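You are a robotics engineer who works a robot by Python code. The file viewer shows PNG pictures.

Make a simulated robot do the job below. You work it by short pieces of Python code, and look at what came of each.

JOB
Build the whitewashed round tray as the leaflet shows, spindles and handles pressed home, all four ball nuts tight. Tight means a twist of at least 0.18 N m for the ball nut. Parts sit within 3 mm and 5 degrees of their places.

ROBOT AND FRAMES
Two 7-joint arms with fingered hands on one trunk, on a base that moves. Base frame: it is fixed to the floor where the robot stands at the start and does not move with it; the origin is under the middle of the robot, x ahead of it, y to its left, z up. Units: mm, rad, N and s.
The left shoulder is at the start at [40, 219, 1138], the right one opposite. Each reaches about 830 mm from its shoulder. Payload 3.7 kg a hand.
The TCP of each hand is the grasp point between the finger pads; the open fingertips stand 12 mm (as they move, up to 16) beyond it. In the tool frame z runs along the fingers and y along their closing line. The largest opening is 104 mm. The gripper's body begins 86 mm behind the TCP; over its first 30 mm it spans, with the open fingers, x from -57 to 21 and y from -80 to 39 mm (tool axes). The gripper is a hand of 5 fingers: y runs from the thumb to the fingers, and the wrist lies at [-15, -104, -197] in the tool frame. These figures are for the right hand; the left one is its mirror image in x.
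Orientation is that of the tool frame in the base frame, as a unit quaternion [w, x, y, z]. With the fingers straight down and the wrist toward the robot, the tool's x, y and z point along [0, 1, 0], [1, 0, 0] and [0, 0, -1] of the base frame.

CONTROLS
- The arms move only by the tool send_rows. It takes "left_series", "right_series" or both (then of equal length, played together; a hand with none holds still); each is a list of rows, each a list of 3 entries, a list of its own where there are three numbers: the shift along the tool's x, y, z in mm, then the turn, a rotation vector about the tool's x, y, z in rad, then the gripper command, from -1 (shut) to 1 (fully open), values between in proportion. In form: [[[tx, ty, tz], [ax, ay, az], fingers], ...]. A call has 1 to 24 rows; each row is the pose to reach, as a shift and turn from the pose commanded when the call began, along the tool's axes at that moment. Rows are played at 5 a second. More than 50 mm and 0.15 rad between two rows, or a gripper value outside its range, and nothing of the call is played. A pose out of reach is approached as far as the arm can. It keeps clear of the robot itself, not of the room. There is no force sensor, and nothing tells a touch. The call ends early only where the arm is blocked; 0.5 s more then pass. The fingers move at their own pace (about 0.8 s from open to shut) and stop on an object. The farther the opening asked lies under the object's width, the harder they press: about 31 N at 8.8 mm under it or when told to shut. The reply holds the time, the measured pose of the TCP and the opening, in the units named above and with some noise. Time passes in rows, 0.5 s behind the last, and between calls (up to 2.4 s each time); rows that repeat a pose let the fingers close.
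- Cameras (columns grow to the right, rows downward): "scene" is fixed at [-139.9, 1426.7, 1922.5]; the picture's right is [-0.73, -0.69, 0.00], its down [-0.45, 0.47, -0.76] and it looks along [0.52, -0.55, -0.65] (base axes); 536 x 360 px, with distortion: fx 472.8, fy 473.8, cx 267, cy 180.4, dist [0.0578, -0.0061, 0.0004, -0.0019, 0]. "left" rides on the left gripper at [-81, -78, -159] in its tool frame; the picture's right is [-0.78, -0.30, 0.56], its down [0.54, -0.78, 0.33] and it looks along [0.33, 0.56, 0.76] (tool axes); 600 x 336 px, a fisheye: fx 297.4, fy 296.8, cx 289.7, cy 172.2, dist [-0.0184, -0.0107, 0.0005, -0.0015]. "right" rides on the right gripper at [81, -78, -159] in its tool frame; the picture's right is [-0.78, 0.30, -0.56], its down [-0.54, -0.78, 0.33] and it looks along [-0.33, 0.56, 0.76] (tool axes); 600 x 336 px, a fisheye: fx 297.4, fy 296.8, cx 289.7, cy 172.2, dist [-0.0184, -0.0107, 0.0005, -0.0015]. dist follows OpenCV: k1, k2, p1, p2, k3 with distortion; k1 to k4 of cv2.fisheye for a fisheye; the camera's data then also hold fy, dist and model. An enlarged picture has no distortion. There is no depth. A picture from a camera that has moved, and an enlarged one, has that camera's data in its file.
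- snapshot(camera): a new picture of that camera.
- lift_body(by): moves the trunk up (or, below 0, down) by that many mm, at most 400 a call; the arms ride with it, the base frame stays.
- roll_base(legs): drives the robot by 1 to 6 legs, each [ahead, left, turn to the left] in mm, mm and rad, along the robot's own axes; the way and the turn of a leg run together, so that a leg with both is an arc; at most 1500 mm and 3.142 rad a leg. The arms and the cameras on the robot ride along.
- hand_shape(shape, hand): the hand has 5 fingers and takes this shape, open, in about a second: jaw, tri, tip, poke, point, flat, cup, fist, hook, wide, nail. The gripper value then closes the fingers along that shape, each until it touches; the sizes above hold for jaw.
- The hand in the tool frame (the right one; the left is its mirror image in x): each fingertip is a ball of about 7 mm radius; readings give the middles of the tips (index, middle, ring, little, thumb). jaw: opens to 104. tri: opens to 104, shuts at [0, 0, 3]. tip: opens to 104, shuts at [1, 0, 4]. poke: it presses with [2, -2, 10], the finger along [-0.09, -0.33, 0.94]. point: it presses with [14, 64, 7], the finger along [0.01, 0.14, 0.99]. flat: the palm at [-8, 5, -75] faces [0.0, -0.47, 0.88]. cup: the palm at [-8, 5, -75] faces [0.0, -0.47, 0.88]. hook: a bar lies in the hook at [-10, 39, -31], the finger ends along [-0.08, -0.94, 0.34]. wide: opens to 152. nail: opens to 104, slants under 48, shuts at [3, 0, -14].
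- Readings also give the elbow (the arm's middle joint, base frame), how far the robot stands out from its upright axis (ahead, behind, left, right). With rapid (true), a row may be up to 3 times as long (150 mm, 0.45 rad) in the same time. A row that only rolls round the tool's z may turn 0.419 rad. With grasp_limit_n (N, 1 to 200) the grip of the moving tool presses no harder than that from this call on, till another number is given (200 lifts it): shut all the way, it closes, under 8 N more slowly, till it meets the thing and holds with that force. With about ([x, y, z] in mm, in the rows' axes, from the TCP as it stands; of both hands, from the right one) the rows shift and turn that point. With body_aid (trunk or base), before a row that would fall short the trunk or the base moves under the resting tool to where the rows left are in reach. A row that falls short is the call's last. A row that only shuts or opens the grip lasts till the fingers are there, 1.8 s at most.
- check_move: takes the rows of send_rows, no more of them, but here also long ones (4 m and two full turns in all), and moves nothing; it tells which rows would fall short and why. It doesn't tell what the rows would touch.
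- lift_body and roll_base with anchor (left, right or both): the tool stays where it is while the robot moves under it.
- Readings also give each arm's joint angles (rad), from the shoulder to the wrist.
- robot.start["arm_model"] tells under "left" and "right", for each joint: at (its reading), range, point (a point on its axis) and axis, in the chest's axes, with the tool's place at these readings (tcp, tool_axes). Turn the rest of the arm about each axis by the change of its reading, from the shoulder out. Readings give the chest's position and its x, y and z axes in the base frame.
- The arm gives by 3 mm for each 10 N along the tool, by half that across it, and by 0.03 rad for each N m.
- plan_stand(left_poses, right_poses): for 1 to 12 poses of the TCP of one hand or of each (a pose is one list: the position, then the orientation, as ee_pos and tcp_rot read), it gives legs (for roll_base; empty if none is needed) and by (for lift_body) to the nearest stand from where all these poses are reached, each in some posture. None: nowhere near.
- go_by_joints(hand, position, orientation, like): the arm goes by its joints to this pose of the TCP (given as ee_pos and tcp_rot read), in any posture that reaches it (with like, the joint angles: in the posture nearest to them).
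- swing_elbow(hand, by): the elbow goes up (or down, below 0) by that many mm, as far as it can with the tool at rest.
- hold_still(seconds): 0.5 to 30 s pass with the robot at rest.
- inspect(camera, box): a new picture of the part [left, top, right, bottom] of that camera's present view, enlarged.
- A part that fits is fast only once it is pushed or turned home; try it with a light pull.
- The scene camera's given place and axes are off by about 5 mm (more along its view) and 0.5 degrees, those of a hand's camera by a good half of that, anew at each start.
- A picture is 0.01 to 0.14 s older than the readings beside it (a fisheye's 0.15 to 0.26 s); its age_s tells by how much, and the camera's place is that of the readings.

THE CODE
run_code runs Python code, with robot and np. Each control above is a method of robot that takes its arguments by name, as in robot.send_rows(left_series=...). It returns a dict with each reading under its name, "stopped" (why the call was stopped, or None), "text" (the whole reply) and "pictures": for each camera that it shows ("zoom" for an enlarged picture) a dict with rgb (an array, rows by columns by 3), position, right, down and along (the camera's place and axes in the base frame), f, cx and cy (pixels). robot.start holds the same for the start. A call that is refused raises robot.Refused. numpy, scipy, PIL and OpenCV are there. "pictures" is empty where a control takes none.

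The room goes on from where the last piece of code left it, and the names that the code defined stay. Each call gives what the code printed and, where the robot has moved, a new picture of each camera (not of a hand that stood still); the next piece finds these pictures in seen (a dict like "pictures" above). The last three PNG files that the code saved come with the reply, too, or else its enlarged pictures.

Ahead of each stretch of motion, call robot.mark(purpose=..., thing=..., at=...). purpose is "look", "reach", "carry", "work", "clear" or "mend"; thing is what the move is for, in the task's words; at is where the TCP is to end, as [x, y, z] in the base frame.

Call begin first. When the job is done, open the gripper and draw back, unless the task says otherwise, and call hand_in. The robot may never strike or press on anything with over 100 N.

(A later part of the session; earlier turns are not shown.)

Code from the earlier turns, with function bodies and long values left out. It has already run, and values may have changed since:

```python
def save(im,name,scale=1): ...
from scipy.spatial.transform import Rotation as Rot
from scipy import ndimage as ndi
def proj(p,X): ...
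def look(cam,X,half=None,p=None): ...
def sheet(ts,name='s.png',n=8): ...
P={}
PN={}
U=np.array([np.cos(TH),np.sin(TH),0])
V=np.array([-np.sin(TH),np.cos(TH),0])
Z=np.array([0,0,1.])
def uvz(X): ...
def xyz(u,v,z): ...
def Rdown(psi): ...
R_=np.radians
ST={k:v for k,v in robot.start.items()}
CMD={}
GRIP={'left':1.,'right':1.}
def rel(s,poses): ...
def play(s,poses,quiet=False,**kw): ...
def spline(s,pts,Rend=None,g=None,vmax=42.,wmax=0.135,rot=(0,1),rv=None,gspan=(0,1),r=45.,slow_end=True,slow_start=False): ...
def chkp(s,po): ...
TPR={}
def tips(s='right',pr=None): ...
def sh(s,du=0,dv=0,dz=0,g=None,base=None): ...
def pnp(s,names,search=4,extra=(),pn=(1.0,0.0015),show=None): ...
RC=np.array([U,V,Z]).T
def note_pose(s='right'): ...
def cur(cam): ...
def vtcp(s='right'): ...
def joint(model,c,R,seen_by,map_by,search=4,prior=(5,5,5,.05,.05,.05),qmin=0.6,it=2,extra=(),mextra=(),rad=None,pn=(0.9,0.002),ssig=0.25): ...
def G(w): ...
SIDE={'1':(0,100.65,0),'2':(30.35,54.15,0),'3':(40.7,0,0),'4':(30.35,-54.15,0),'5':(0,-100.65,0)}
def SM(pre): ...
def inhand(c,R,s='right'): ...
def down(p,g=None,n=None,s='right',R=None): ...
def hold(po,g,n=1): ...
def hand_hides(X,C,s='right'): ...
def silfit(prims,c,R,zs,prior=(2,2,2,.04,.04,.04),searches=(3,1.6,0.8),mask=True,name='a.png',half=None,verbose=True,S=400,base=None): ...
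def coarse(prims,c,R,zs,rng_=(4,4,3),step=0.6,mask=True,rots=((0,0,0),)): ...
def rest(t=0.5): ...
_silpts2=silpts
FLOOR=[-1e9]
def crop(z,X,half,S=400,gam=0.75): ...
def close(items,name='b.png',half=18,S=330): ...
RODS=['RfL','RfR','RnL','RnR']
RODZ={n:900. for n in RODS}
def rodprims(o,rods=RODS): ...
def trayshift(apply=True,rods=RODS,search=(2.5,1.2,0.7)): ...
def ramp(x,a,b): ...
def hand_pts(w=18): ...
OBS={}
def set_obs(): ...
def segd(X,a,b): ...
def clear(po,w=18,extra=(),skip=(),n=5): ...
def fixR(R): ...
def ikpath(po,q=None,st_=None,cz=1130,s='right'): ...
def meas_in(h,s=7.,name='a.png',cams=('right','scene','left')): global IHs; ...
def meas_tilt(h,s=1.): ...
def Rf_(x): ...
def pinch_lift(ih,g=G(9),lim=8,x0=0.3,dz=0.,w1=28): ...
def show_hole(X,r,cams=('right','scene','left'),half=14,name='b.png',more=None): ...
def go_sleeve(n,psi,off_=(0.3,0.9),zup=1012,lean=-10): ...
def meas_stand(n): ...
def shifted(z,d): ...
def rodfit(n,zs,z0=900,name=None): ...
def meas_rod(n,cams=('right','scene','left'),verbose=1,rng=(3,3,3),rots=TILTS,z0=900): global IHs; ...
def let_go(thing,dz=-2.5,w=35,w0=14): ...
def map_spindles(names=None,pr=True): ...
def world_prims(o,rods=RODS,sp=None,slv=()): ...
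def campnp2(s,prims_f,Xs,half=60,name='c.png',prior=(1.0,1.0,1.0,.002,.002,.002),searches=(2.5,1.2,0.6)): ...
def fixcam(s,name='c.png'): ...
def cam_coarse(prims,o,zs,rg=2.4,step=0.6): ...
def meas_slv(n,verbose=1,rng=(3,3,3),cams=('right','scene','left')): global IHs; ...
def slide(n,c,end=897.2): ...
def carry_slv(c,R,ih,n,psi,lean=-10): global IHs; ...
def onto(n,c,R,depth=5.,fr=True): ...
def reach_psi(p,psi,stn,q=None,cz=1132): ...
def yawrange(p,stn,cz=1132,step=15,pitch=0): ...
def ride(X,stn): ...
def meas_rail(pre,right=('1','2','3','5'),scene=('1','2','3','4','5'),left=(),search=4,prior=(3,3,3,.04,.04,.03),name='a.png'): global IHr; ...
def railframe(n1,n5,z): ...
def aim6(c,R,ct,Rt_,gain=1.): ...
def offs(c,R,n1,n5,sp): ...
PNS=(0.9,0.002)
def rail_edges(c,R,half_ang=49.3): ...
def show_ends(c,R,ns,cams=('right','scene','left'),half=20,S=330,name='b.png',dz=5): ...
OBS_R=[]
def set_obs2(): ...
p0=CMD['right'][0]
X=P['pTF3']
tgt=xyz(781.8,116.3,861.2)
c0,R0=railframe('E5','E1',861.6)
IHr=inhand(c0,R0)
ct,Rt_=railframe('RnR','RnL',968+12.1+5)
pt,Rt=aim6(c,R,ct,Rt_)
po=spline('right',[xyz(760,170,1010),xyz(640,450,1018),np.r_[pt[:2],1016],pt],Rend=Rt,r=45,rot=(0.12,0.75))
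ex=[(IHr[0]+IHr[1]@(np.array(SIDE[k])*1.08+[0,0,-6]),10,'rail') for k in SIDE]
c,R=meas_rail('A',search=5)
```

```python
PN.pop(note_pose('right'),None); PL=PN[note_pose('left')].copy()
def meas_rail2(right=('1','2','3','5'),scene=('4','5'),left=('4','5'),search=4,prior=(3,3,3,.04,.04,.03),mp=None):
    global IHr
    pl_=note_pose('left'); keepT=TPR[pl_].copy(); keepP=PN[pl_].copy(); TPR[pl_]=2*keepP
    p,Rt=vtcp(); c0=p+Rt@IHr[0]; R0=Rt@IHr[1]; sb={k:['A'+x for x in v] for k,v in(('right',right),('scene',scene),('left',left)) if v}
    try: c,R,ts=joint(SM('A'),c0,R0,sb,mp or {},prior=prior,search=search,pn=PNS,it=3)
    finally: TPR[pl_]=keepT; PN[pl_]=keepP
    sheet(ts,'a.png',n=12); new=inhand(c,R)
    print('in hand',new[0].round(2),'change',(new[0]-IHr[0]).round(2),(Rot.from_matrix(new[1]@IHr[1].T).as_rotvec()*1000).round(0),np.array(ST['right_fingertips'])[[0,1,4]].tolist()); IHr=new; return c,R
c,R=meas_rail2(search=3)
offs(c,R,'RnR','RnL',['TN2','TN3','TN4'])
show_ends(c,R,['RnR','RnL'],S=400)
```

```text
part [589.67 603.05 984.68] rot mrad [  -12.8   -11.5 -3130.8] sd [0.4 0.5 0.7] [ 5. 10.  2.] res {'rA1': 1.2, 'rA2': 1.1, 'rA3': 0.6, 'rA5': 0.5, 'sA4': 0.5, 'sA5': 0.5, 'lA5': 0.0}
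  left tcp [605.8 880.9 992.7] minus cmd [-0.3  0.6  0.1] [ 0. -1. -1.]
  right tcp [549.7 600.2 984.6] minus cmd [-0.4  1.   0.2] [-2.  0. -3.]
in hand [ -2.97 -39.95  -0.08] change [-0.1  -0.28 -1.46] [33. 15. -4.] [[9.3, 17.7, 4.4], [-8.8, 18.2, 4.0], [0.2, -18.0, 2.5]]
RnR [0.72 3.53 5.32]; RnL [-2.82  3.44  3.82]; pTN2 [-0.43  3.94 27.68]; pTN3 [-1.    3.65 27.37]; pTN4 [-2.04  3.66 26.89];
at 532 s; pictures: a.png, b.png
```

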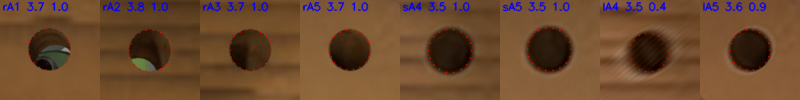

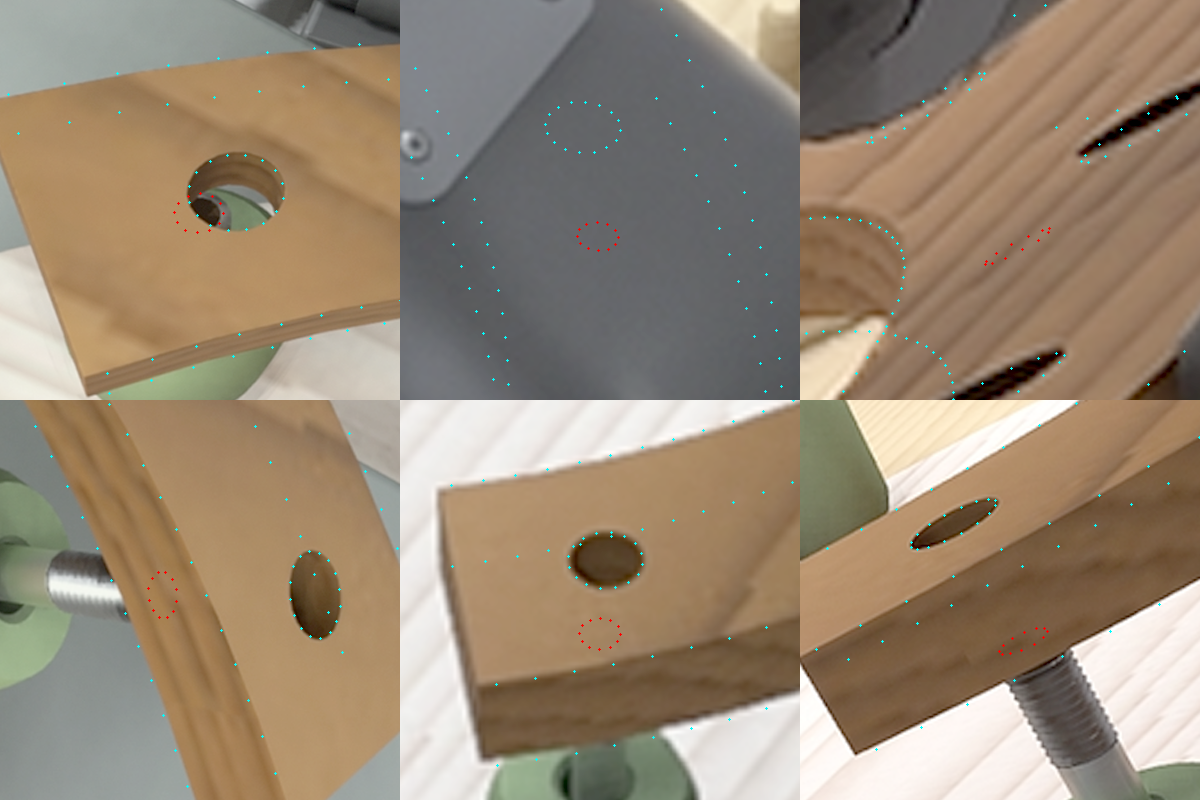

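```python
ct,Rt_=railframe('RnR','RnL',968+12.1+2.3)
pt,Rt=aim6(c,R,ct+xyz(0,0.3,0),Rt_,gain=0.9)
play('right',down(pt,R=Rt)); rest(); fixcam('left',None)
c,R=meas_rail2(); offs(c,R,'RnR','RnL',['TN2','TN3','TN4'])
show_ends(c,R,['RnR','RnL'],S=330)
```

```text
t=532.9 right cmd [551.  596.5 981.8] psi 179.1 err [-1.5  0.3 -0.2] None rot [-5.  2.  3.] open 22.8 
left views 6 cam corr [ 0.56 -0.02 -0.11] tcp [605.82 880.89 992.67] minus cmd [-0.3   0.53  0.08] [-0.  -0.9 -0.8]
part [591.   599.97 982.46] rot mrad [    3.4    -7.3 -3140.1] sd [0.4 0.5 0.7] [ 5. 10.  2.] res {'rA1': 1.1, 'rA2': 1.1, 'rA3': 0.6, 'rA5': 0.4, 'sA4': 0.5, 'sA5': 0.4, 'lA5': 0.0}
  left tcp [605.9 880.9 992.8] minus cmd [-0.2  0.6  0.2] [-0. -1. -1.]
  right tcp [551.  597.5 981.9] minus cmd [-0.   1.   0.1] [-4.  1.  3.]
in hand [ -2.97 -39.98  -0.26] change [-0.   -0.04 -0.18] [ 3.  2. -0.] [[9.3, 17.7, 4.4], [-8.8, 18.2, 4.0], [0.2, -18.0, 2.5]]
RnR [1.24 0.48 2.82]; RnL [-0.43  0.41  1.86]; pTN2 [ 0.52  1.17 24.99]; pTN3 [ 0.45  0.98 24.72]; pTN4 [-0.08  0.91 24.49];
at 533 s; pictures: scene, a.png, b.png
```

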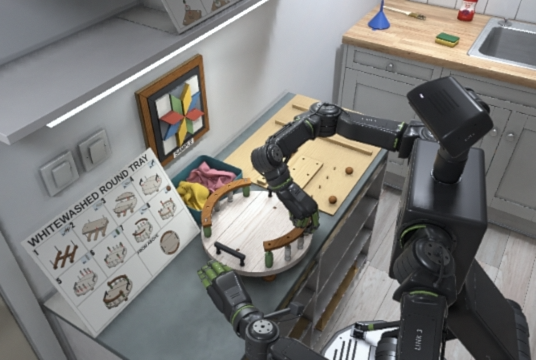

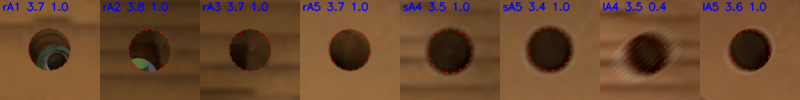

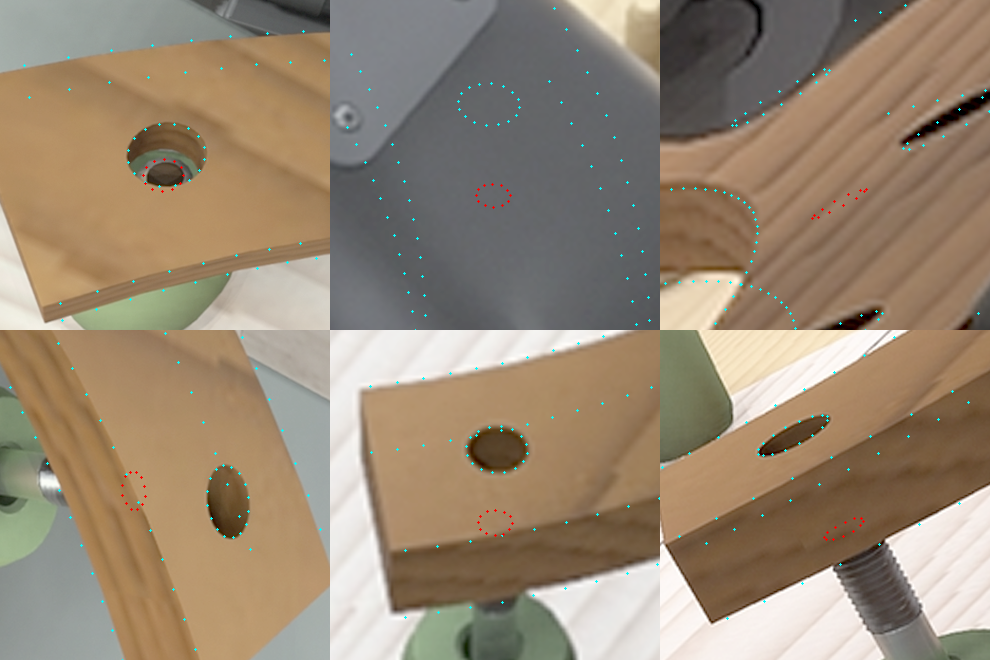

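```python
ct,Rt_=railframe('RnR','RnL',c[2]); pt,Rt=aim6(c,R,c+(ct-c)*0.8,Rt_,gain=0.7); g=GRIP['right']
play('right',[(pt-d*Z,Rt,g) for d in(0.3,3.3,6.5)]); rest(); fixcam('left',None)
c,R=meas_rail2(); offs(c,R,'RnR','RnL',['TN2','TN3','TN4'])
show_ends(c,R,['RnR','RnL'],S=330)
```

```text
t=534.5 right cmd [550.7 596.3 975.3] psi 178.8 err [-0.3 -0.1  0.5] None rot [ 1. -2.  2.] open 23.0 
left views 5 cam corr [ 0.58 -0.15 -0.24] tcp [605.87 880.73 992.51] minus cmd [-0.25  0.37 -0.08] [-0.5 -0.7 -0.8]
part [591.   598.95 975.41] rot mrad [  -1.9   -4.7 3126.6] sd [0.3 0.5 0.7] [5. 9. 2.] res {'rA1': 1.2, 'rA2': 1.0, 'rA3': 0.7, 'rA5': 0.2, 'sA4': 0.3, 'sA5': 0.4, 'lA4': 0.4, 'lA5': 0.4}
  left tcp [605.6 881.1 992.6] minus cmd [-0.5  0.7 -0. ] [-0. -1. -1.]
  right tcp [550.9 597.  974.9] minus cmd [ 0.2  0.7 -0.4] [ 2. -2.  2.]
in hand [ -2.68 -40.04  -0.11] change [ 0.29 -0.06  0.15] [-2.  1. 10.] [[7.6, 18.1, 4.7], [-8.8, 18.2, 4.0], [0.0, -18.0, 3.1]]
RnR [-0.43 -0.44 -5.  ]; RnL [ 1.23 -0.53 -4.42]; pTN2 [-0.38  0.75 17.56]; pTN3 [ 0.45  0.72 17.71]; pTN4 [ 0.81  0.48 17.88];
at 535 s; pictures: scene, right, a.png, b.png
```

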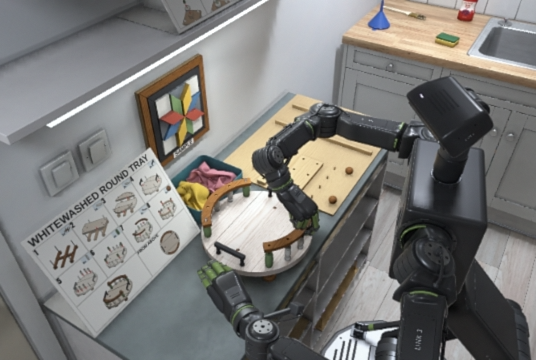

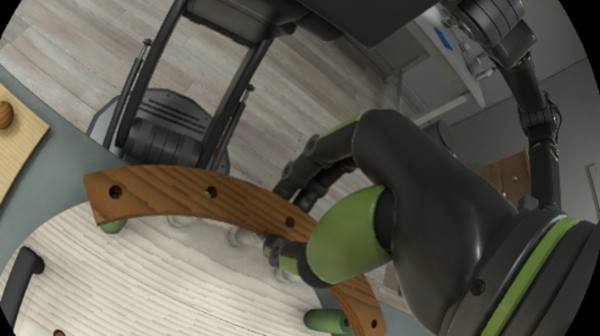

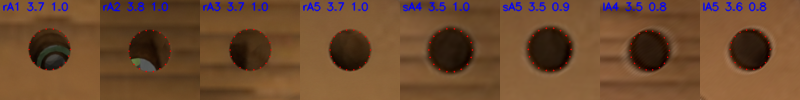

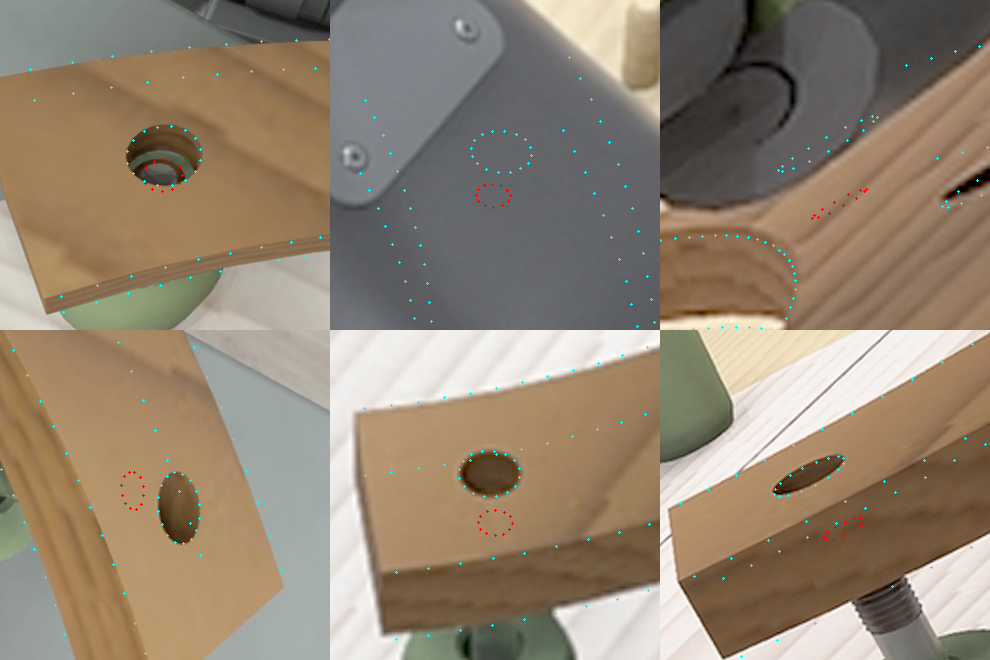

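```python
p,Rc=CMD['right']; Q=Rot.from_rotvec(0.005*Z).as_matrix(); cc=c.copy()
p1=cc+Q@(p-cc)+xyz(-0.3,-0.1,0)
play('right',[(p1-d*Z,Q@Rc,g) for d in(3.5,7,9.5,12)]); rest()
c,R=meas_rail2(); offs(c,R,'RnR','RnL',['TN2','TN3','TN4'])
X=P['pTN3']+15*U; close([('scene',X),('left',X)],half=80,S=600)
```

```text
t=536.2 right cmd [550.4 596.  963.3] psi 179.1 err [-0.2  0.8 -0.3] None rot [-1. -2. -2.] open 22.5 
part [590.99 598.8  963.5 ] rot mrad [   4.4    4.9 3127. ] sd [0.4 0.5 0.8] [ 5. 10.  2.] res {'rA1': 0.9, 'rA2': 0.7, 'rA3': 0.4, 'rA5': 0.3, 'sA4': 0.7, 'sA5': 0.5, 'lA4': 0.1}
  left tcp [605.7 880.8 992.1] minus cmd [-0.4  0.4 -0.4] [-0. -0. -1.]
  right tcp [551.  596.9 963.1] minus cmd [ 0.6  0.9 -0.2] [-0. -2. -2.]
in hand [ -2.58 -39.96  -0.  ] change [0.1  0.09 0.1 ] [-4.  4.  1.] [[9.3, 18.5, 3.7], [-8.8, 18.2, 4.0], [0.0, -18.0, 3.1]]
RnR [ -0.45  -0.67 -16.29]; RnL [  1.13  -0.76 -16.94]; pTN2 [-0.42  0.51  6.1 ]; pTN3 [0.39 0.48 5.96]; pTN4 [0.73 0.23 5.77];
at 537 s; pictures: scene, right, a.png, b.png
```

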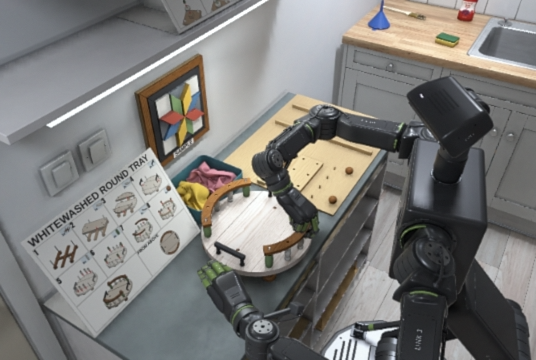

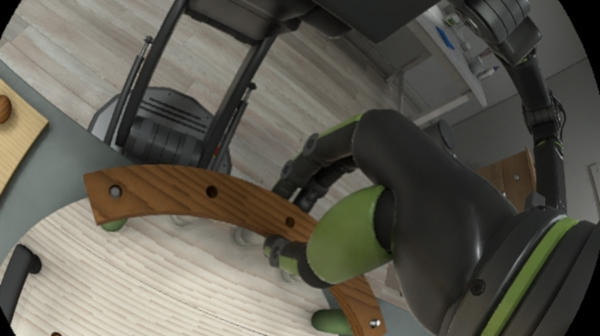

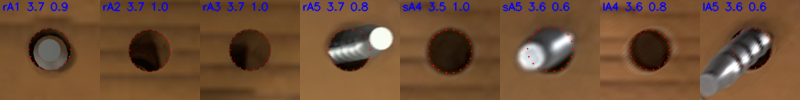

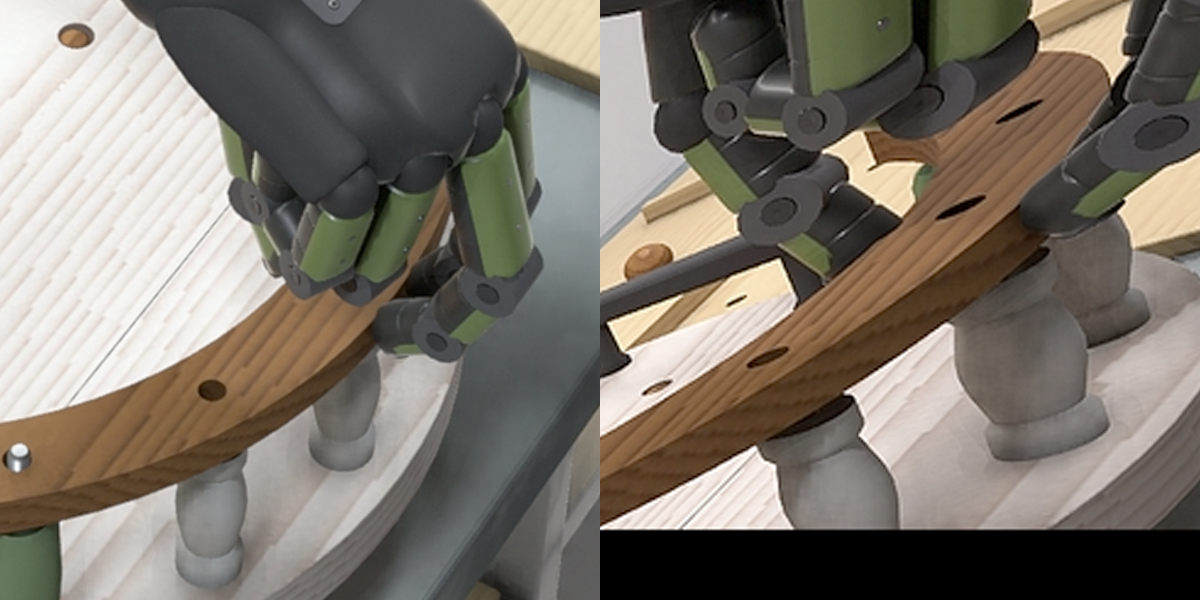

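```python
play('right',[sh('right',dz=-d) for d in(3,5.8,7.4)]); rest()
X=P['pTN3']+15*U; close([('scene',X),('left',X)],half=80,S=500,name='c.png')
let_go('arc rail',dz=0.5,w=42,w0=26); rest(); OBS_R.append('N'); set_obs2()
for n in RODS: RODZ[n]=958
close([('left',P['B1']),('left',P['B2']),('right',P['B1']),('scene',P['B1']),('scene',P['B3']),('scene',P['B4'])],half=22,S=250,name='a.png')
pl=cur('left'); z=robot.inspect(camera='left',box=[305,115,365,175])['pictures']['zoom']; save(z['rgb'],'b.png')
```

```text
t=538.5 right cmd [550.4 596.  955.9] psi 179.1 err [0.1 0.2 0.8] None rot [-1. -2. -2.] open 22.2
at 541 s; pictures: scene, right, c.png, a.png, b.png
```

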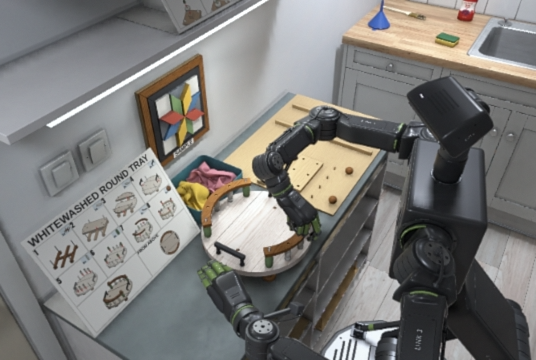

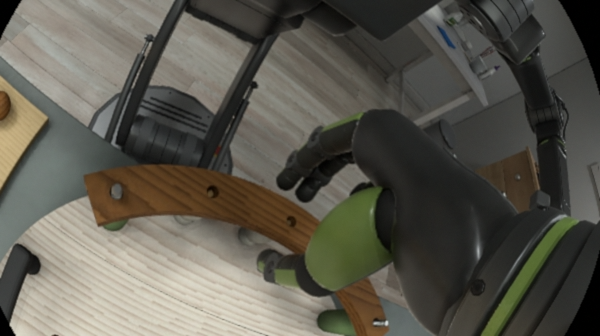

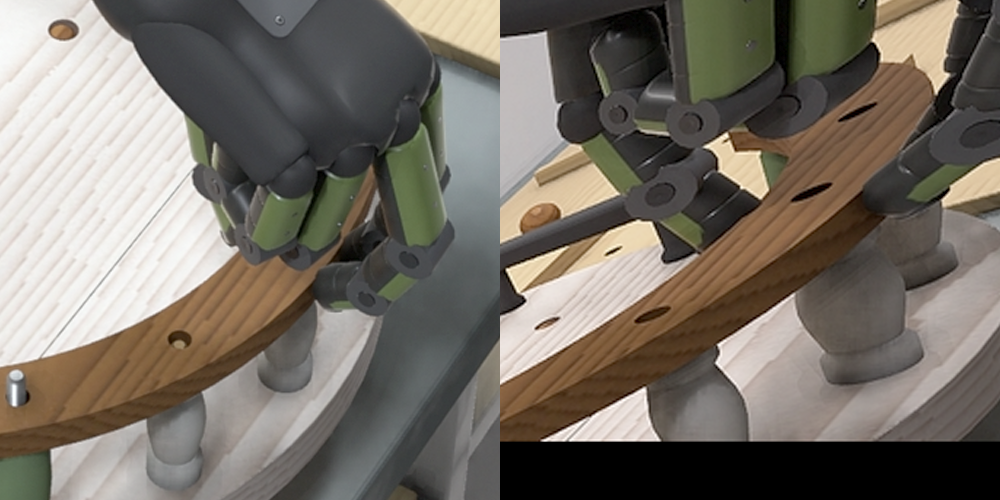

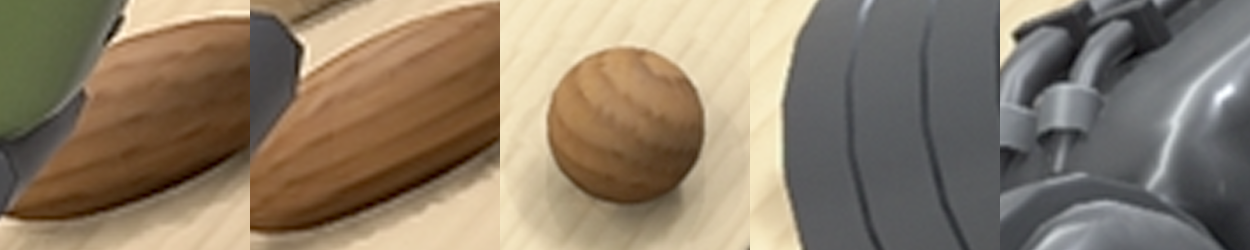

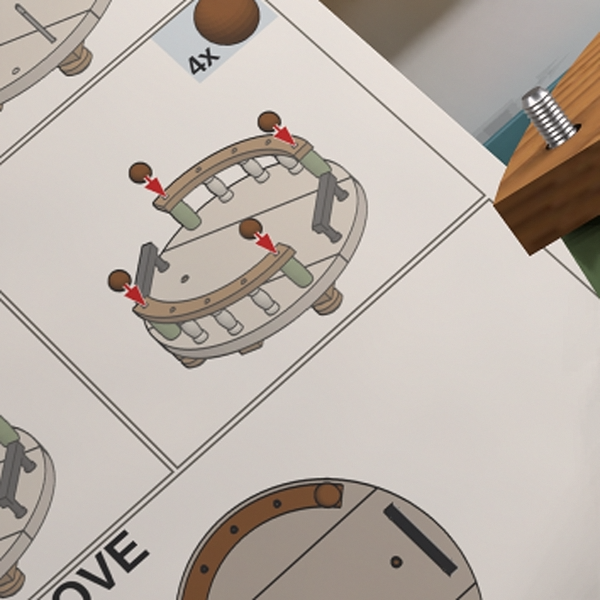

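```python
def range_check(p,ps_from,ps_to,step=15):
    s=np.sign(ps_to-ps_from); pss=np.arange(ps_from,ps_to+s*0.1,s*step); p0,R0=CMD['right']
    po=[(p0+40*Z,R0,0.),(np.r_[p[:2],p0[2]+40],Rdown(R_((179+ps_from)/2)),0.)]+[(p,Rdown(R_(x)),0.) for x in pss]
    t=robot.check_move(right_series=rel('right',po[:24]))['text'].split('\n')[0]; print(pss[:22].tolist(),'\n  ',t[:260])
range_check(np.r_[P['RnR'][:2],978],180,290,10)
range_check(np.r_[P['RnR'][:2],978],180,-120,15)
range_check(np.r_[P['RfR'][:2],978],120,190,10)
range_check(np.r_[P['RfR'][:2],978],120,-120,15)
```

```text
[180.0, 190.0, 200.0, 210.0, 220.0, 230.0, 240.0, 250.0, 260.0, 270.0, 280.0, 290.0] 
   right hand would fall short: row 14 (row 14: joint 6, 7 at its end (1 is at the shoulder); short by 1.0 mm and 0.175 rad; another posture of the arm reaches the last pose; with body_aid the robot looks for a place from which the rows are in reach)
[180.0, 165.0, 150.0, 135.0, 120.0, 105.0, 90.0, 75.0, 60.0, 45.0, 30.0, 15.0, 0.0, -15.0, -30.0, -45.0, -60.0, -75.0, -90.0, -105.0, -120.0] 
   right hand would fall short: row 16, 17, 18, 19, 20 (row 16: joint 6, 7 at its end (1 is at the shoulder); short by 2.0 mm and 1.134 rad; another posture of the arm reaches the last pose; with body_aid the robot looks for a place from which the rows are in rea
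[120.0, 130.0, 140.0, 150.0, 160.0, 170.0, 180.0, 190.0] 
   right hand would fall short: row 7, 8, 9, 10 (row 7: joint 6 at its end (1 is at the shoulder); short by 0.0 mm and 0.087 rad; no clear posture reaches the last pose from here; it does with the base 100.0 mm ahead and 0.0 to the left; it does with the tool tur
[120.0, 105.0, 90.0, 75.0, 60.0, 45.0, 30.0, 15.0, 0.0, -15.0, -30.0, -45.0, -60.0, -75.0, -90.0, -105.0, -120.0] 
   right hand would fall short: row 12, 13, 14, 15, 16, 17, 18, 19 (row 12: joint 6 at its end (1 is at the shoulder); short by 0.0 mm and 3.264 rad; the last pose is in reach with the trunk moved by 50.0 mm; with body_aid the robot looks for a place from which t
at 541 s; pictures: scene
```

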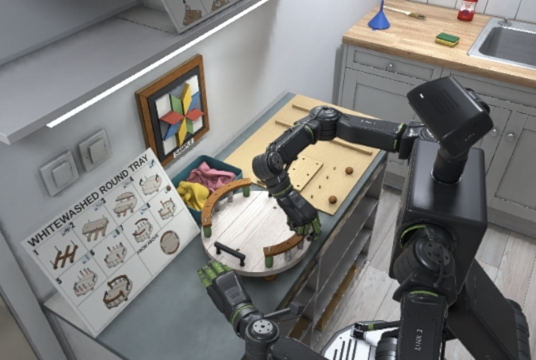

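```python
def BALL(r=13.9): return [('b','sph',0,0,r,0,-11.8)]
def go_ball(n,psi,psi0,zup=1010,via=(),off_=(0,0,0)):
    p0=CMD['right'][0]; tgt=P[n]+xyz(*off_); tgt[2]=864.9+off_[2]; robot.mark(purpose='reach',thing='ball nut',at=[float(x) for x in tgt])
    po=spline('right',[np.r_[p0[:2],zup]]+list(via)+[np.r_[tgt[:2],zup-25],tgt],rv=R_(psi-psi0)*Z,r=40,slow_start=True,rot=(0.2,0.75),g=G(42),gspan=(0.3,0.7))
    po[-1]=(po[-1][0],Rdown(R_(psi)),po[-1][2])
    clear(po[2:],w=42); assert chkp('right',po); play('right',po); rest()
def meas_ball0(n):
    FLOOR[0]=-1e9; c0=P[n].copy(); c0[2]=861.5; zs=[look('right',c0,half=35)]
    c,R=coarse(BALL(),c0,RC,zs,rng_=(3,3,0),mask=False)
    c,R=silfit(BALL(),c,RC,zs,prior=(2,2,0.1,1e-4,1e-4,1e-4),mask=False,name='a.png',base=(c0,RC),searches=(2,1.2,0.7),verbose=2)
    ih=inhand(c,R)[0]; print('in hand',ih.round(2),'tips',np.array(ST['right_fingertips'])[[0,1,4]].tolist()); return c,ih
go_ball('B1',215,179.1)
c,ih=meas_ball0('B1')
z1=look('scene',xyz(695,599,940),half=190); save(z1['rgb'],'b.png',2)
```

```text
closest: [((2, 10), ('thumb', 'counter')), ((3, 10), ('index', 'counter')), ((22, 2), ('thumb', 'RnR')), ((31, 2), ('thumb', 'railN3')), ((38, 0), ('thumb', 'railN2'))]
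13 rows: every row is in reach
t=544.4 right cmd [569.5 336.3 864.9] psi -145.0 err [-1.3 -0.5 -1.1] None rot [-1.  3.  0.] open 42.4 
fit [569.5  335.83 861.49] tilt(u,v) mrad [0. 0.] x-axis deg -0.00 sd [0.15 0.1  0.1 ] [0. 0. 0.]
   right {'b': (90, -0.05)}
in hand [ 1.03 -0.67  2.67] tips [[9.4, 27.7, 4.5], [-7.9, 28.2, 4.2], [-0.4, -28.8, 2.8]]
at 545 s; pictures: scene, right, a.png, b.png
```

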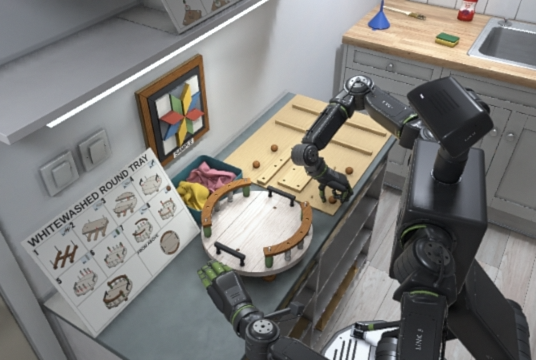

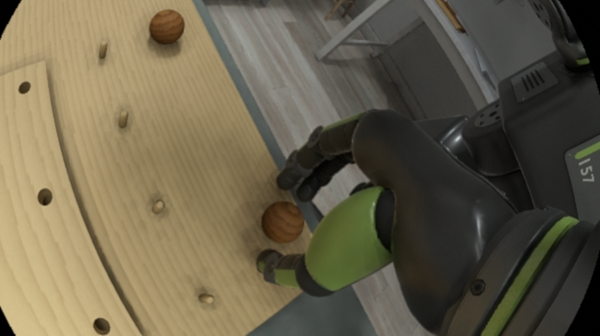

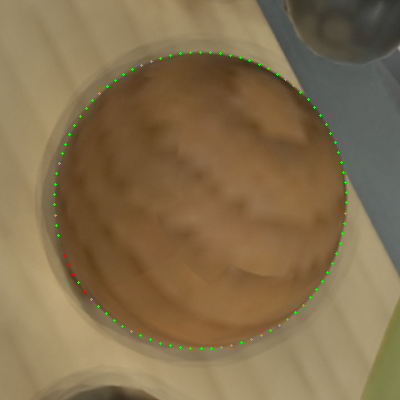

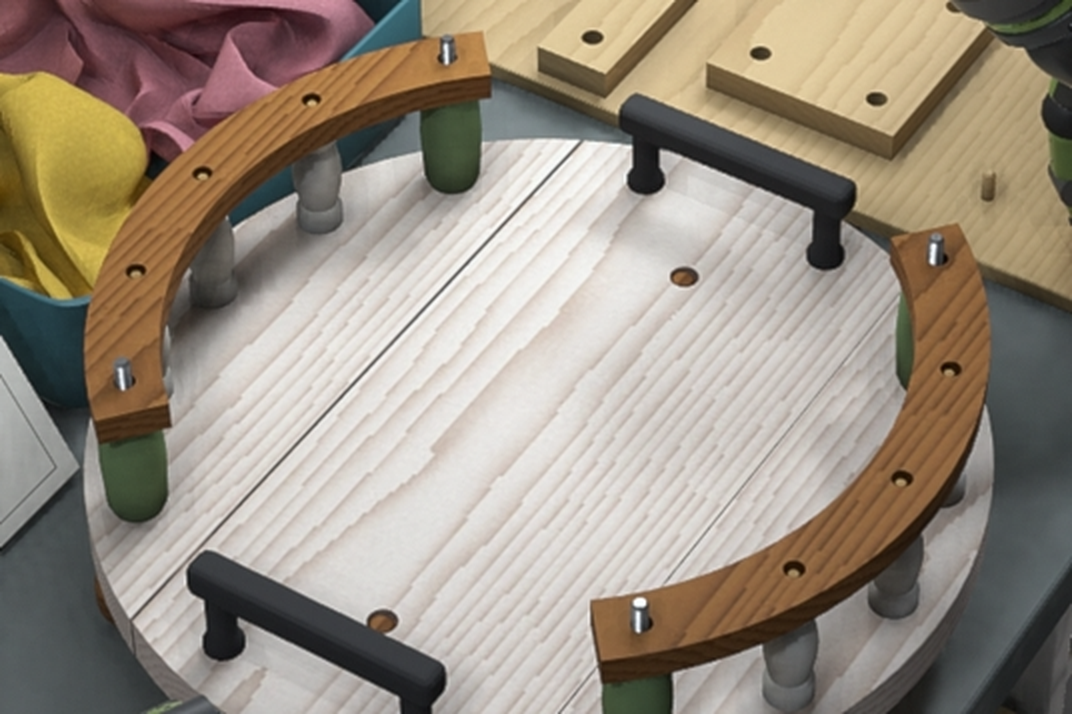

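```python
_silpts3=_silpts2
def _silpts2(prims,c,R,C):
    m,n,tag=_silpts3([p for p in prims if p[1]!='arc'],c,R,C); Cl=R.T@(C-c); A=[];B=[];T=[]
    for p in prims:
        if p[1]!='arc': continue
        nm,_,x,y,r,z,a0,a1=p
        for f in np.linspace(a0,a1,int(abs(a1-a0)*r/2.0)):
            nn=np.array([np.cos(f),np.sin(f),0]); X=np.array([x,y,z])+r*nn; w=np.cross(np.array([-nn[1],nn[0],0]),Cl-X); w/=np.linalg.norm(w); A.append(X);B.append(w*np.sign(w@nn));T.append(nm)
    if A: m=np.vstack([np.reshape(m,(-1,3)),A]); n=np.vstack([np.reshape(n,(-1,3)),B]); tag=list(tag)+T
    return m,n,tag
def RAIL(holes='234'):
    a=R_(48.5); return [('in','arc',-104.3,0,131.9,0,-a,a),('out','arc',-104.3,0,158.1,0,-a,a)]+[('h','top',SIDE[k][0],SIDE[k][1],3.7,0) for k in holes]
RAILP={'F':railframe('RfL','RfR',957.65),'N':railframe('RnR','RnL',957.65)}
def map_rails(sides='FN',name='a.png'):
    for s in sides:
        c0,R0=RAILP[s]; zs=[look('scene',c0+R0@np.array(SIDE[k],float)*0.8) for k in'15']
        c,R=silfit(RAIL('12345'),c0,R0,zs,prior=(2,2,0.02,1e-4,1e-4,.02),searches=(2,1.0,0.6),name=name if s=='N' else None,verbose=2,mask=True); RAILP[s]=(c,R)
FREE=list(RODS); BALLS={}
def world_prims(o):
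    prims=rodprims(o,FREE)
    for s,(c,R) in RAILP.items():
        q=uvz(c+R@np.array([-104.3,0,0])-o); f=np.arctan2(R[:,0]@V,R[:,0]@U); a=R_(48.5)
        prims+=[('in','arc',q[0],q[1],131.9,q[2],f-a,f+a),('out','arc',q[0],q[1],158.1,q[2],f-a,f+a)]
        for k in'234': h=uvz(c+R@np.array(SIDE[k],float)-o); prims.append(('h','top',h[0],h[1],3.7,h[2]))
    for n,X in BALLS.items(): q=uvz(X-o); prims.append(('ball','sph',q[0],q[1],13.85,q[2],-9))
    return prims
def fixcam(s,name='c.png'):
    Xs=[c+R@np.array(SIDE[k],float) for c,R in RAILP.values() for k in'15324']
    campnp2(s,world_prims,Xs,name=name)
FLOOR[0]=-1e9
trayshift(); map_rails()
for n in RODS:
    o=P[n].copy(); z=look('scene',o-4*Z); c_,_=silfit(rodprims(o,[n]),o,RC,[z],prior=(1,1,0.01,1e-4,1e-4,1e-4),searches=(1.5,0.8),name=None,verbose=0); print(n,uvz(P[n]).round(2),uvz(c_-o).round(2))
fixcam('left')
```

```text
tray moved [-0.11 -0.06  0.  ] mrad 0.9
fit [799.02 598.23 957.65] tilt(u,v) mrad [0. 0.] x-axis deg -0.12 sd [0.06 0.12 0.02] [0. 0. 1.]
   scene {'h': (70, -0.17), 'in': (88, -0.0), 'out': (87, -0.01)}
   scene {'h': (87, -0.14), 'in': (93, 0.01), 'out': (111, 0.0)}
fit [590.05 599.05 957.65] tilt(u,v) mrad [-0. -0.] x-axis deg 179.55 sd [0.06 0.12 0.02] [0. 0. 1.]
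   scene {'h': (65, -0.11), 'in': (75, 0.1), 'out': (76, -0.05)}
   scene {'h': (87, -0.11), 'in': (87, 0.1), 'out': (105, -0.05)}
RfL [799.46 698.78 968.01] [ 0.2  -0.11  0.  ]
RfR [798.28 497.39 967.95] [ 0.    0.05 -0.  ]
RnL [591.1  700.   968.03] [-0.04 -0.09  0.  ]
RnR [589.92 498.63 968.  ] [ 0.02 -0.08  0.  ]
left views 6 cam corr [ 0.55 -0.56 -0.46] tcp [605.83 880.26 992.67] minus cmd [-0.29 -0.1   0.07] [ 0.2 -1.7 -0.3]
at 545 s; pictures: a.png, c.png
```

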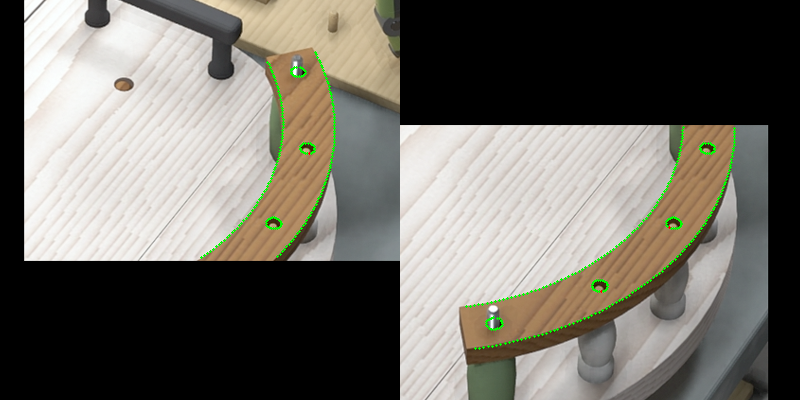

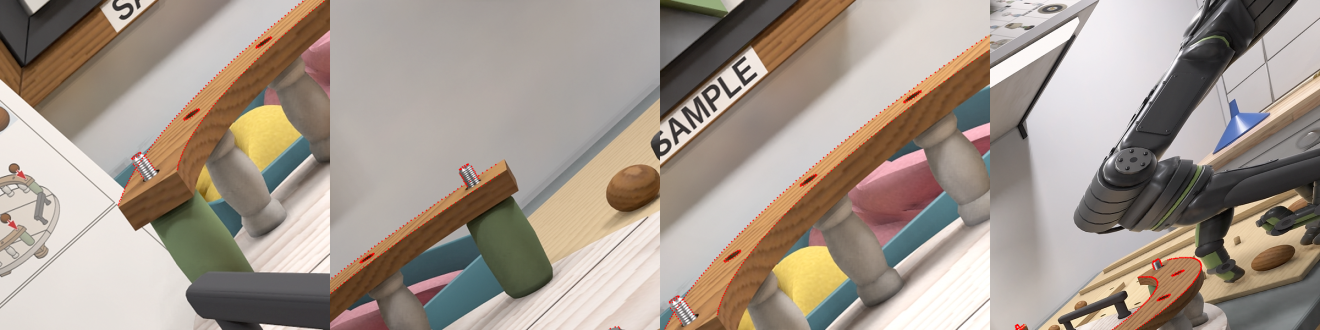

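```python
def ball_view():
    """ball in the hand's frame from the hand camera alone, and its picture"""
    global IHb
    p,Rt=vtcp(); c0=p+Rt@IHb; z=look('right',c0,half=30); FLOOR[0]=-1e9
    c,R=coarse(BALL(13.85),c0,RC,[z],rng_=(2.4,2.4,1.8),step=0.3,mask=True)
    c,R=silfit(BALL(13.85),c,RC,[z],prior=(1.5,1.5,1.5,1e-4,1e-4,1e-4),mask=True,name=None,searches=(1.2,0.7),verbose=0)
    IHb=Rt.T@(c-p); return c,z,(p,Rt)
def sph_tex(z,c,Rq,dirs):
    uv=proj(z,c+13.85*dirs@Rq.T); g=np.log(z['rgb'].astype(np.float32).mean(2)+5); s=z['f']/((c-z['position'])@z['along'])
    g=ndi.gaussian_filter(g,0.25*s)-ndi.gaussian_filter(g,1.6*s); return g,uv
def ball_turn(A,B,rg=0.25):
    """rotation of the ball between two views (world axes of B), from its grain; A,B=(c,z,(p,R)) with the hand's turn taken out"""
    (ca,za,(pa,Ra)),(cb,zb,(pb,Rb))=A,B; d=np.random.default_rng(0).normal(size=(9000,3)); d/=np.linalg.norm(d,axis=1)[:,None]
    wa=Ra.T@(za['position']-ca); wa/=np.linalg.norm(wa); d=d[d@wa>0.55]
    X=ca+13.85*d@Ra.T; d=d[~hand_hides(X+0.5*(za['position']-X)/np.linalg.norm(za['position']-X,axis=1)[:,None],za['position'])]
    ga,uva=sph_tex(za,ca,Ra,d); ta=ndi.map_coordinates(ga,[uva[:,1],uva[:,0]],order=1); gb,_=sph_tex(zb,cb,Rb,d)
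    def sc(rv):
        uv=proj(zb,cb+13.85*Rot.from_rotvec(rv).apply(d)@Rb.T); tb=ndi.map_coordinates(gb,[uv[:,1],uv[:,0]],order=1,mode='nearest'); return -np.corrcoef(ta,tb)[0,1]
    gr=np.arange(-rg,rg+.01,0.05); best=min(((sc(np.array([a,b,e])),(a,b,e)) for a in gr for b in gr for e in gr))
    from scipy.optimize import minimize
    f=minimize(sc,np.array(best[1]),method='Nelder-Mead',options={'xatol':1e-3,'fatol':1e-4,'initial_simplex':np.array(best[1])+np.r_[np.zeros((1,3)),np.eye(3)*0.03]})
    print('ball turned in hand (tool axes, mrad)',(f.x*1000).round(0),'match %.2f'%-f.fun); return f.x
IHb=ih.copy(); V0=ball_view(); print('open',IHb.round(2))
p,Rc=CMD['right']; p1=p+Rc@np.array([0.7,-0.2,0])+0.7*Z
play('right',[(p1,Rc,G(35)),(p1,Rc,G(21)),(p1,Rc,G(21))],grasp_limit_n=8); rest()
V1=ball_view(); print('closed',IHb.round(2),np.array(ST['right_fingertips'])[[0,1,4]].tolist()); ball_turn(V0,V1)
robot.mark(purpose='carry',thing='ball nut',at=[float(x) for x in P['RnR']+12*Z])
play('right',[sh('right',dz=d) for d in(4,11,22,32)]); rest()
V2=ball_view(); print('lifted',IHb.round(2),np.array(ST['right_fingertips'])[[0,1,4]].tolist()); rv2=ball_turn(V0,V2)
save(np.hstack([crop(v[1],v[0],24,330) for v in(V0,V1,V2)]),'a.png')
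close([('left',V2[0]),('scene',P['B1']-5*Z),('right',P['B1']-10*Z)],half=30,S=330)
```

```text
open [ 1.1  -0.77  2.42]
t=546.8 right cmd [570.1 335.9 865.6] psi -145.0 err [-2.9 -0.4 -1.4] None rot [-1.  3.  0.] open 22.2 
closed [1.04 0.49 2.72] [[9.5, 17.4, 4.1], [-7.7, 17.9, 3.3], [0.4, -18.7, 1.8]]
ball turned in hand (tool axes, mrad) [23. -3. 88.] match 0.86
t=548.6 right cmd [570.1 335.9 897.6] psi -145.0 err [-0.4  0.4  0.2] None rot [-1.  3.  0.] open 22.6 
lifted [0.61 1.21 3.62] [[9.5, 17.4, 4.1], [-8.5, 18.0, 4.1], [0.1, -18.5, 2.7]]
ball turned in hand (tool axes, mrad) [19.  6. 97.] match 0.71
at 549 s; pictures: scene, right, a.png, b.png
```

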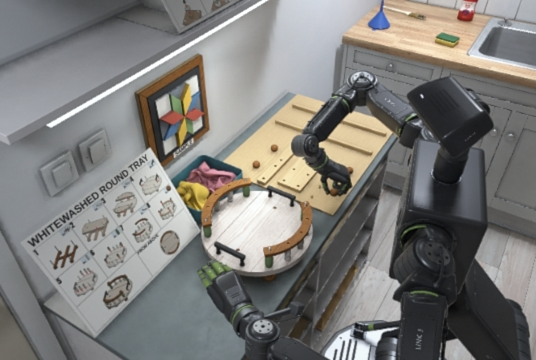

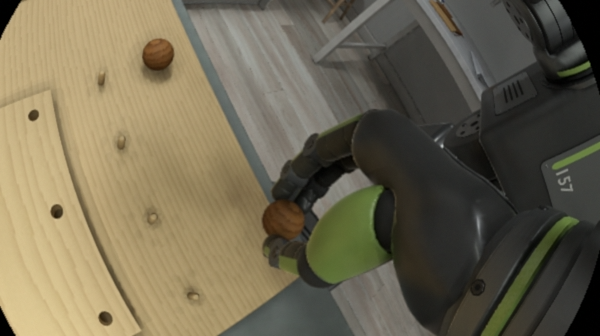

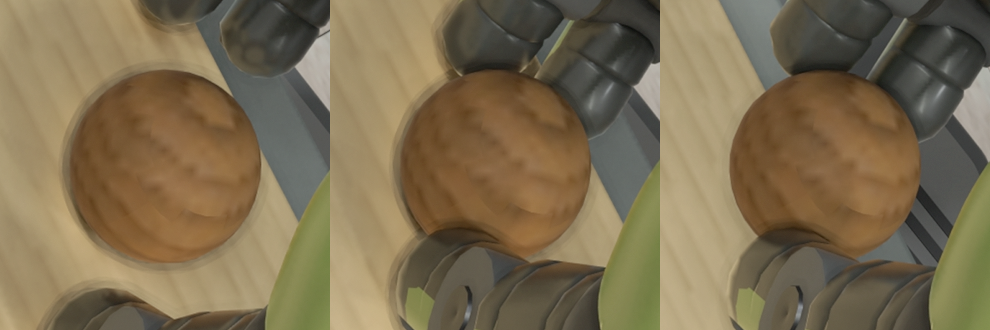

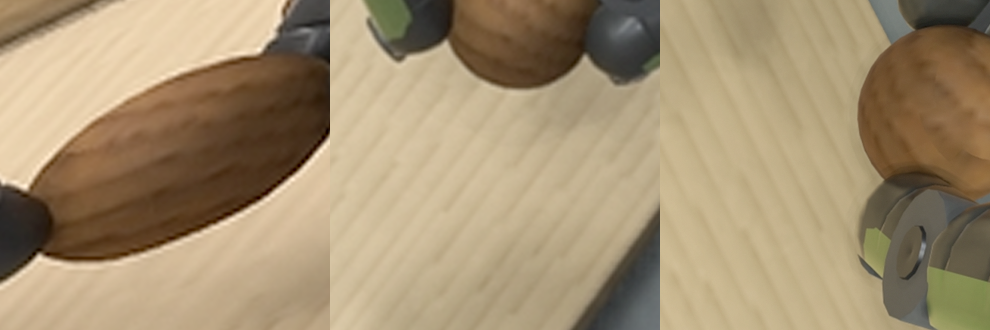

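```python
def carry_ball(n,psi0,psi,via=(),gap=5.,zup=1008):
    p0=CMD['right'][0]; Rp=Rdown(R_(psi)); pt=P[n]+(12.3+gap)*Z-Rp@IHb
    po=spline('right',[np.r_[p0[:2],zup-8]]+list(via)+[np.r_[pt[:2],zup+6],pt],rv=R_(psi-psi0)*Z,r=35,rot=(0.15,0.8))
    po[-1]=(po[-1][0],Rp,po[-1][2]); clear(po[1:],w=28,extra=[(IHb,13,'ball')],n=3); assert chkp('right',po); play('right',po); rest()
def meas_ball(n,cams=('scene','left'),V_=None):
    fixcam('right'); fixcam('left',None); V=ball_view(); c=V[0]
    print('in hand',IHb.round(2),'hand cam: flat - rod tip',uvz(c-12.3*Z-P[n]).round(2))
    if V_ is not None: ball_turn(V_,V)
    zs=[V[1]]+[z for z in(look(k,c) for k in cams) if z is not None]
    c2,_=silfit(BALL(13.85),c,RC,zs,prior=(2,2,2,1e-4,1e-4,1e-4),mask=True,name='a.png',searches=(1.8,1.0,0.7),verbose=2,S=330)
    print('all views: flat - rod tip',uvz(c2-12.3*Z-P[n]).round(2))
    close([(k,P[n]+5*Z) for k in('right','scene','left')],half=30,S=400); return c2,V
carry_ball('RnR',215,262)
c,V3=meas_ball('RnR',V_=V0)
```

```text
closest: [((1, 8), ('ball', 'RnR')), ((13, 8), ('ball', 'railN3')), ((15, 8), ('index', 'RnR'))]
10 rows: every row is in reach
t=551.6 right cmd [589.5 499.9 988.9] psi -98.0 err [-0.4 -2.3 -1.6] None rot [ 0.  0. -0.] open 24.2 
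right views 3 cam corr [-0.02  0.09  0.6 ] tcp [588.75 500.62 988.84] minus cmd [-0.73  0.7  -0.09] [ 6.7  3.5 -1.9]
left views 6 cam corr [ 0.48 -0.2  -0.43] tcp [605.78 880.76 992.47] minus cmd [-0.34  0.4  -0.13] [-0.6 -1.5 -0.3]
in hand [0.52 1.48 4.59] hand cam: flat - rod tip [-0.88  0.48  3.93]
ball turned in hand (tool axes, mrad) [ 18. -42. 112.] match 0.48
fit [589.12 499.14 984.49] tilt(u,v) mrad [0. 0.] x-axis deg 0.00 sd [0.1  0.16 0.13] [0. 0. 0.]
   right {'b': (63, -0.0)}
   scene {'b': (48, -0.0)}
   left {'b': (44, 0.1)}
all views: flat - rod tip [-0.8   0.51  4.19]
at 552 s; pictures: scene, right, c.png, a.png, b.png
```

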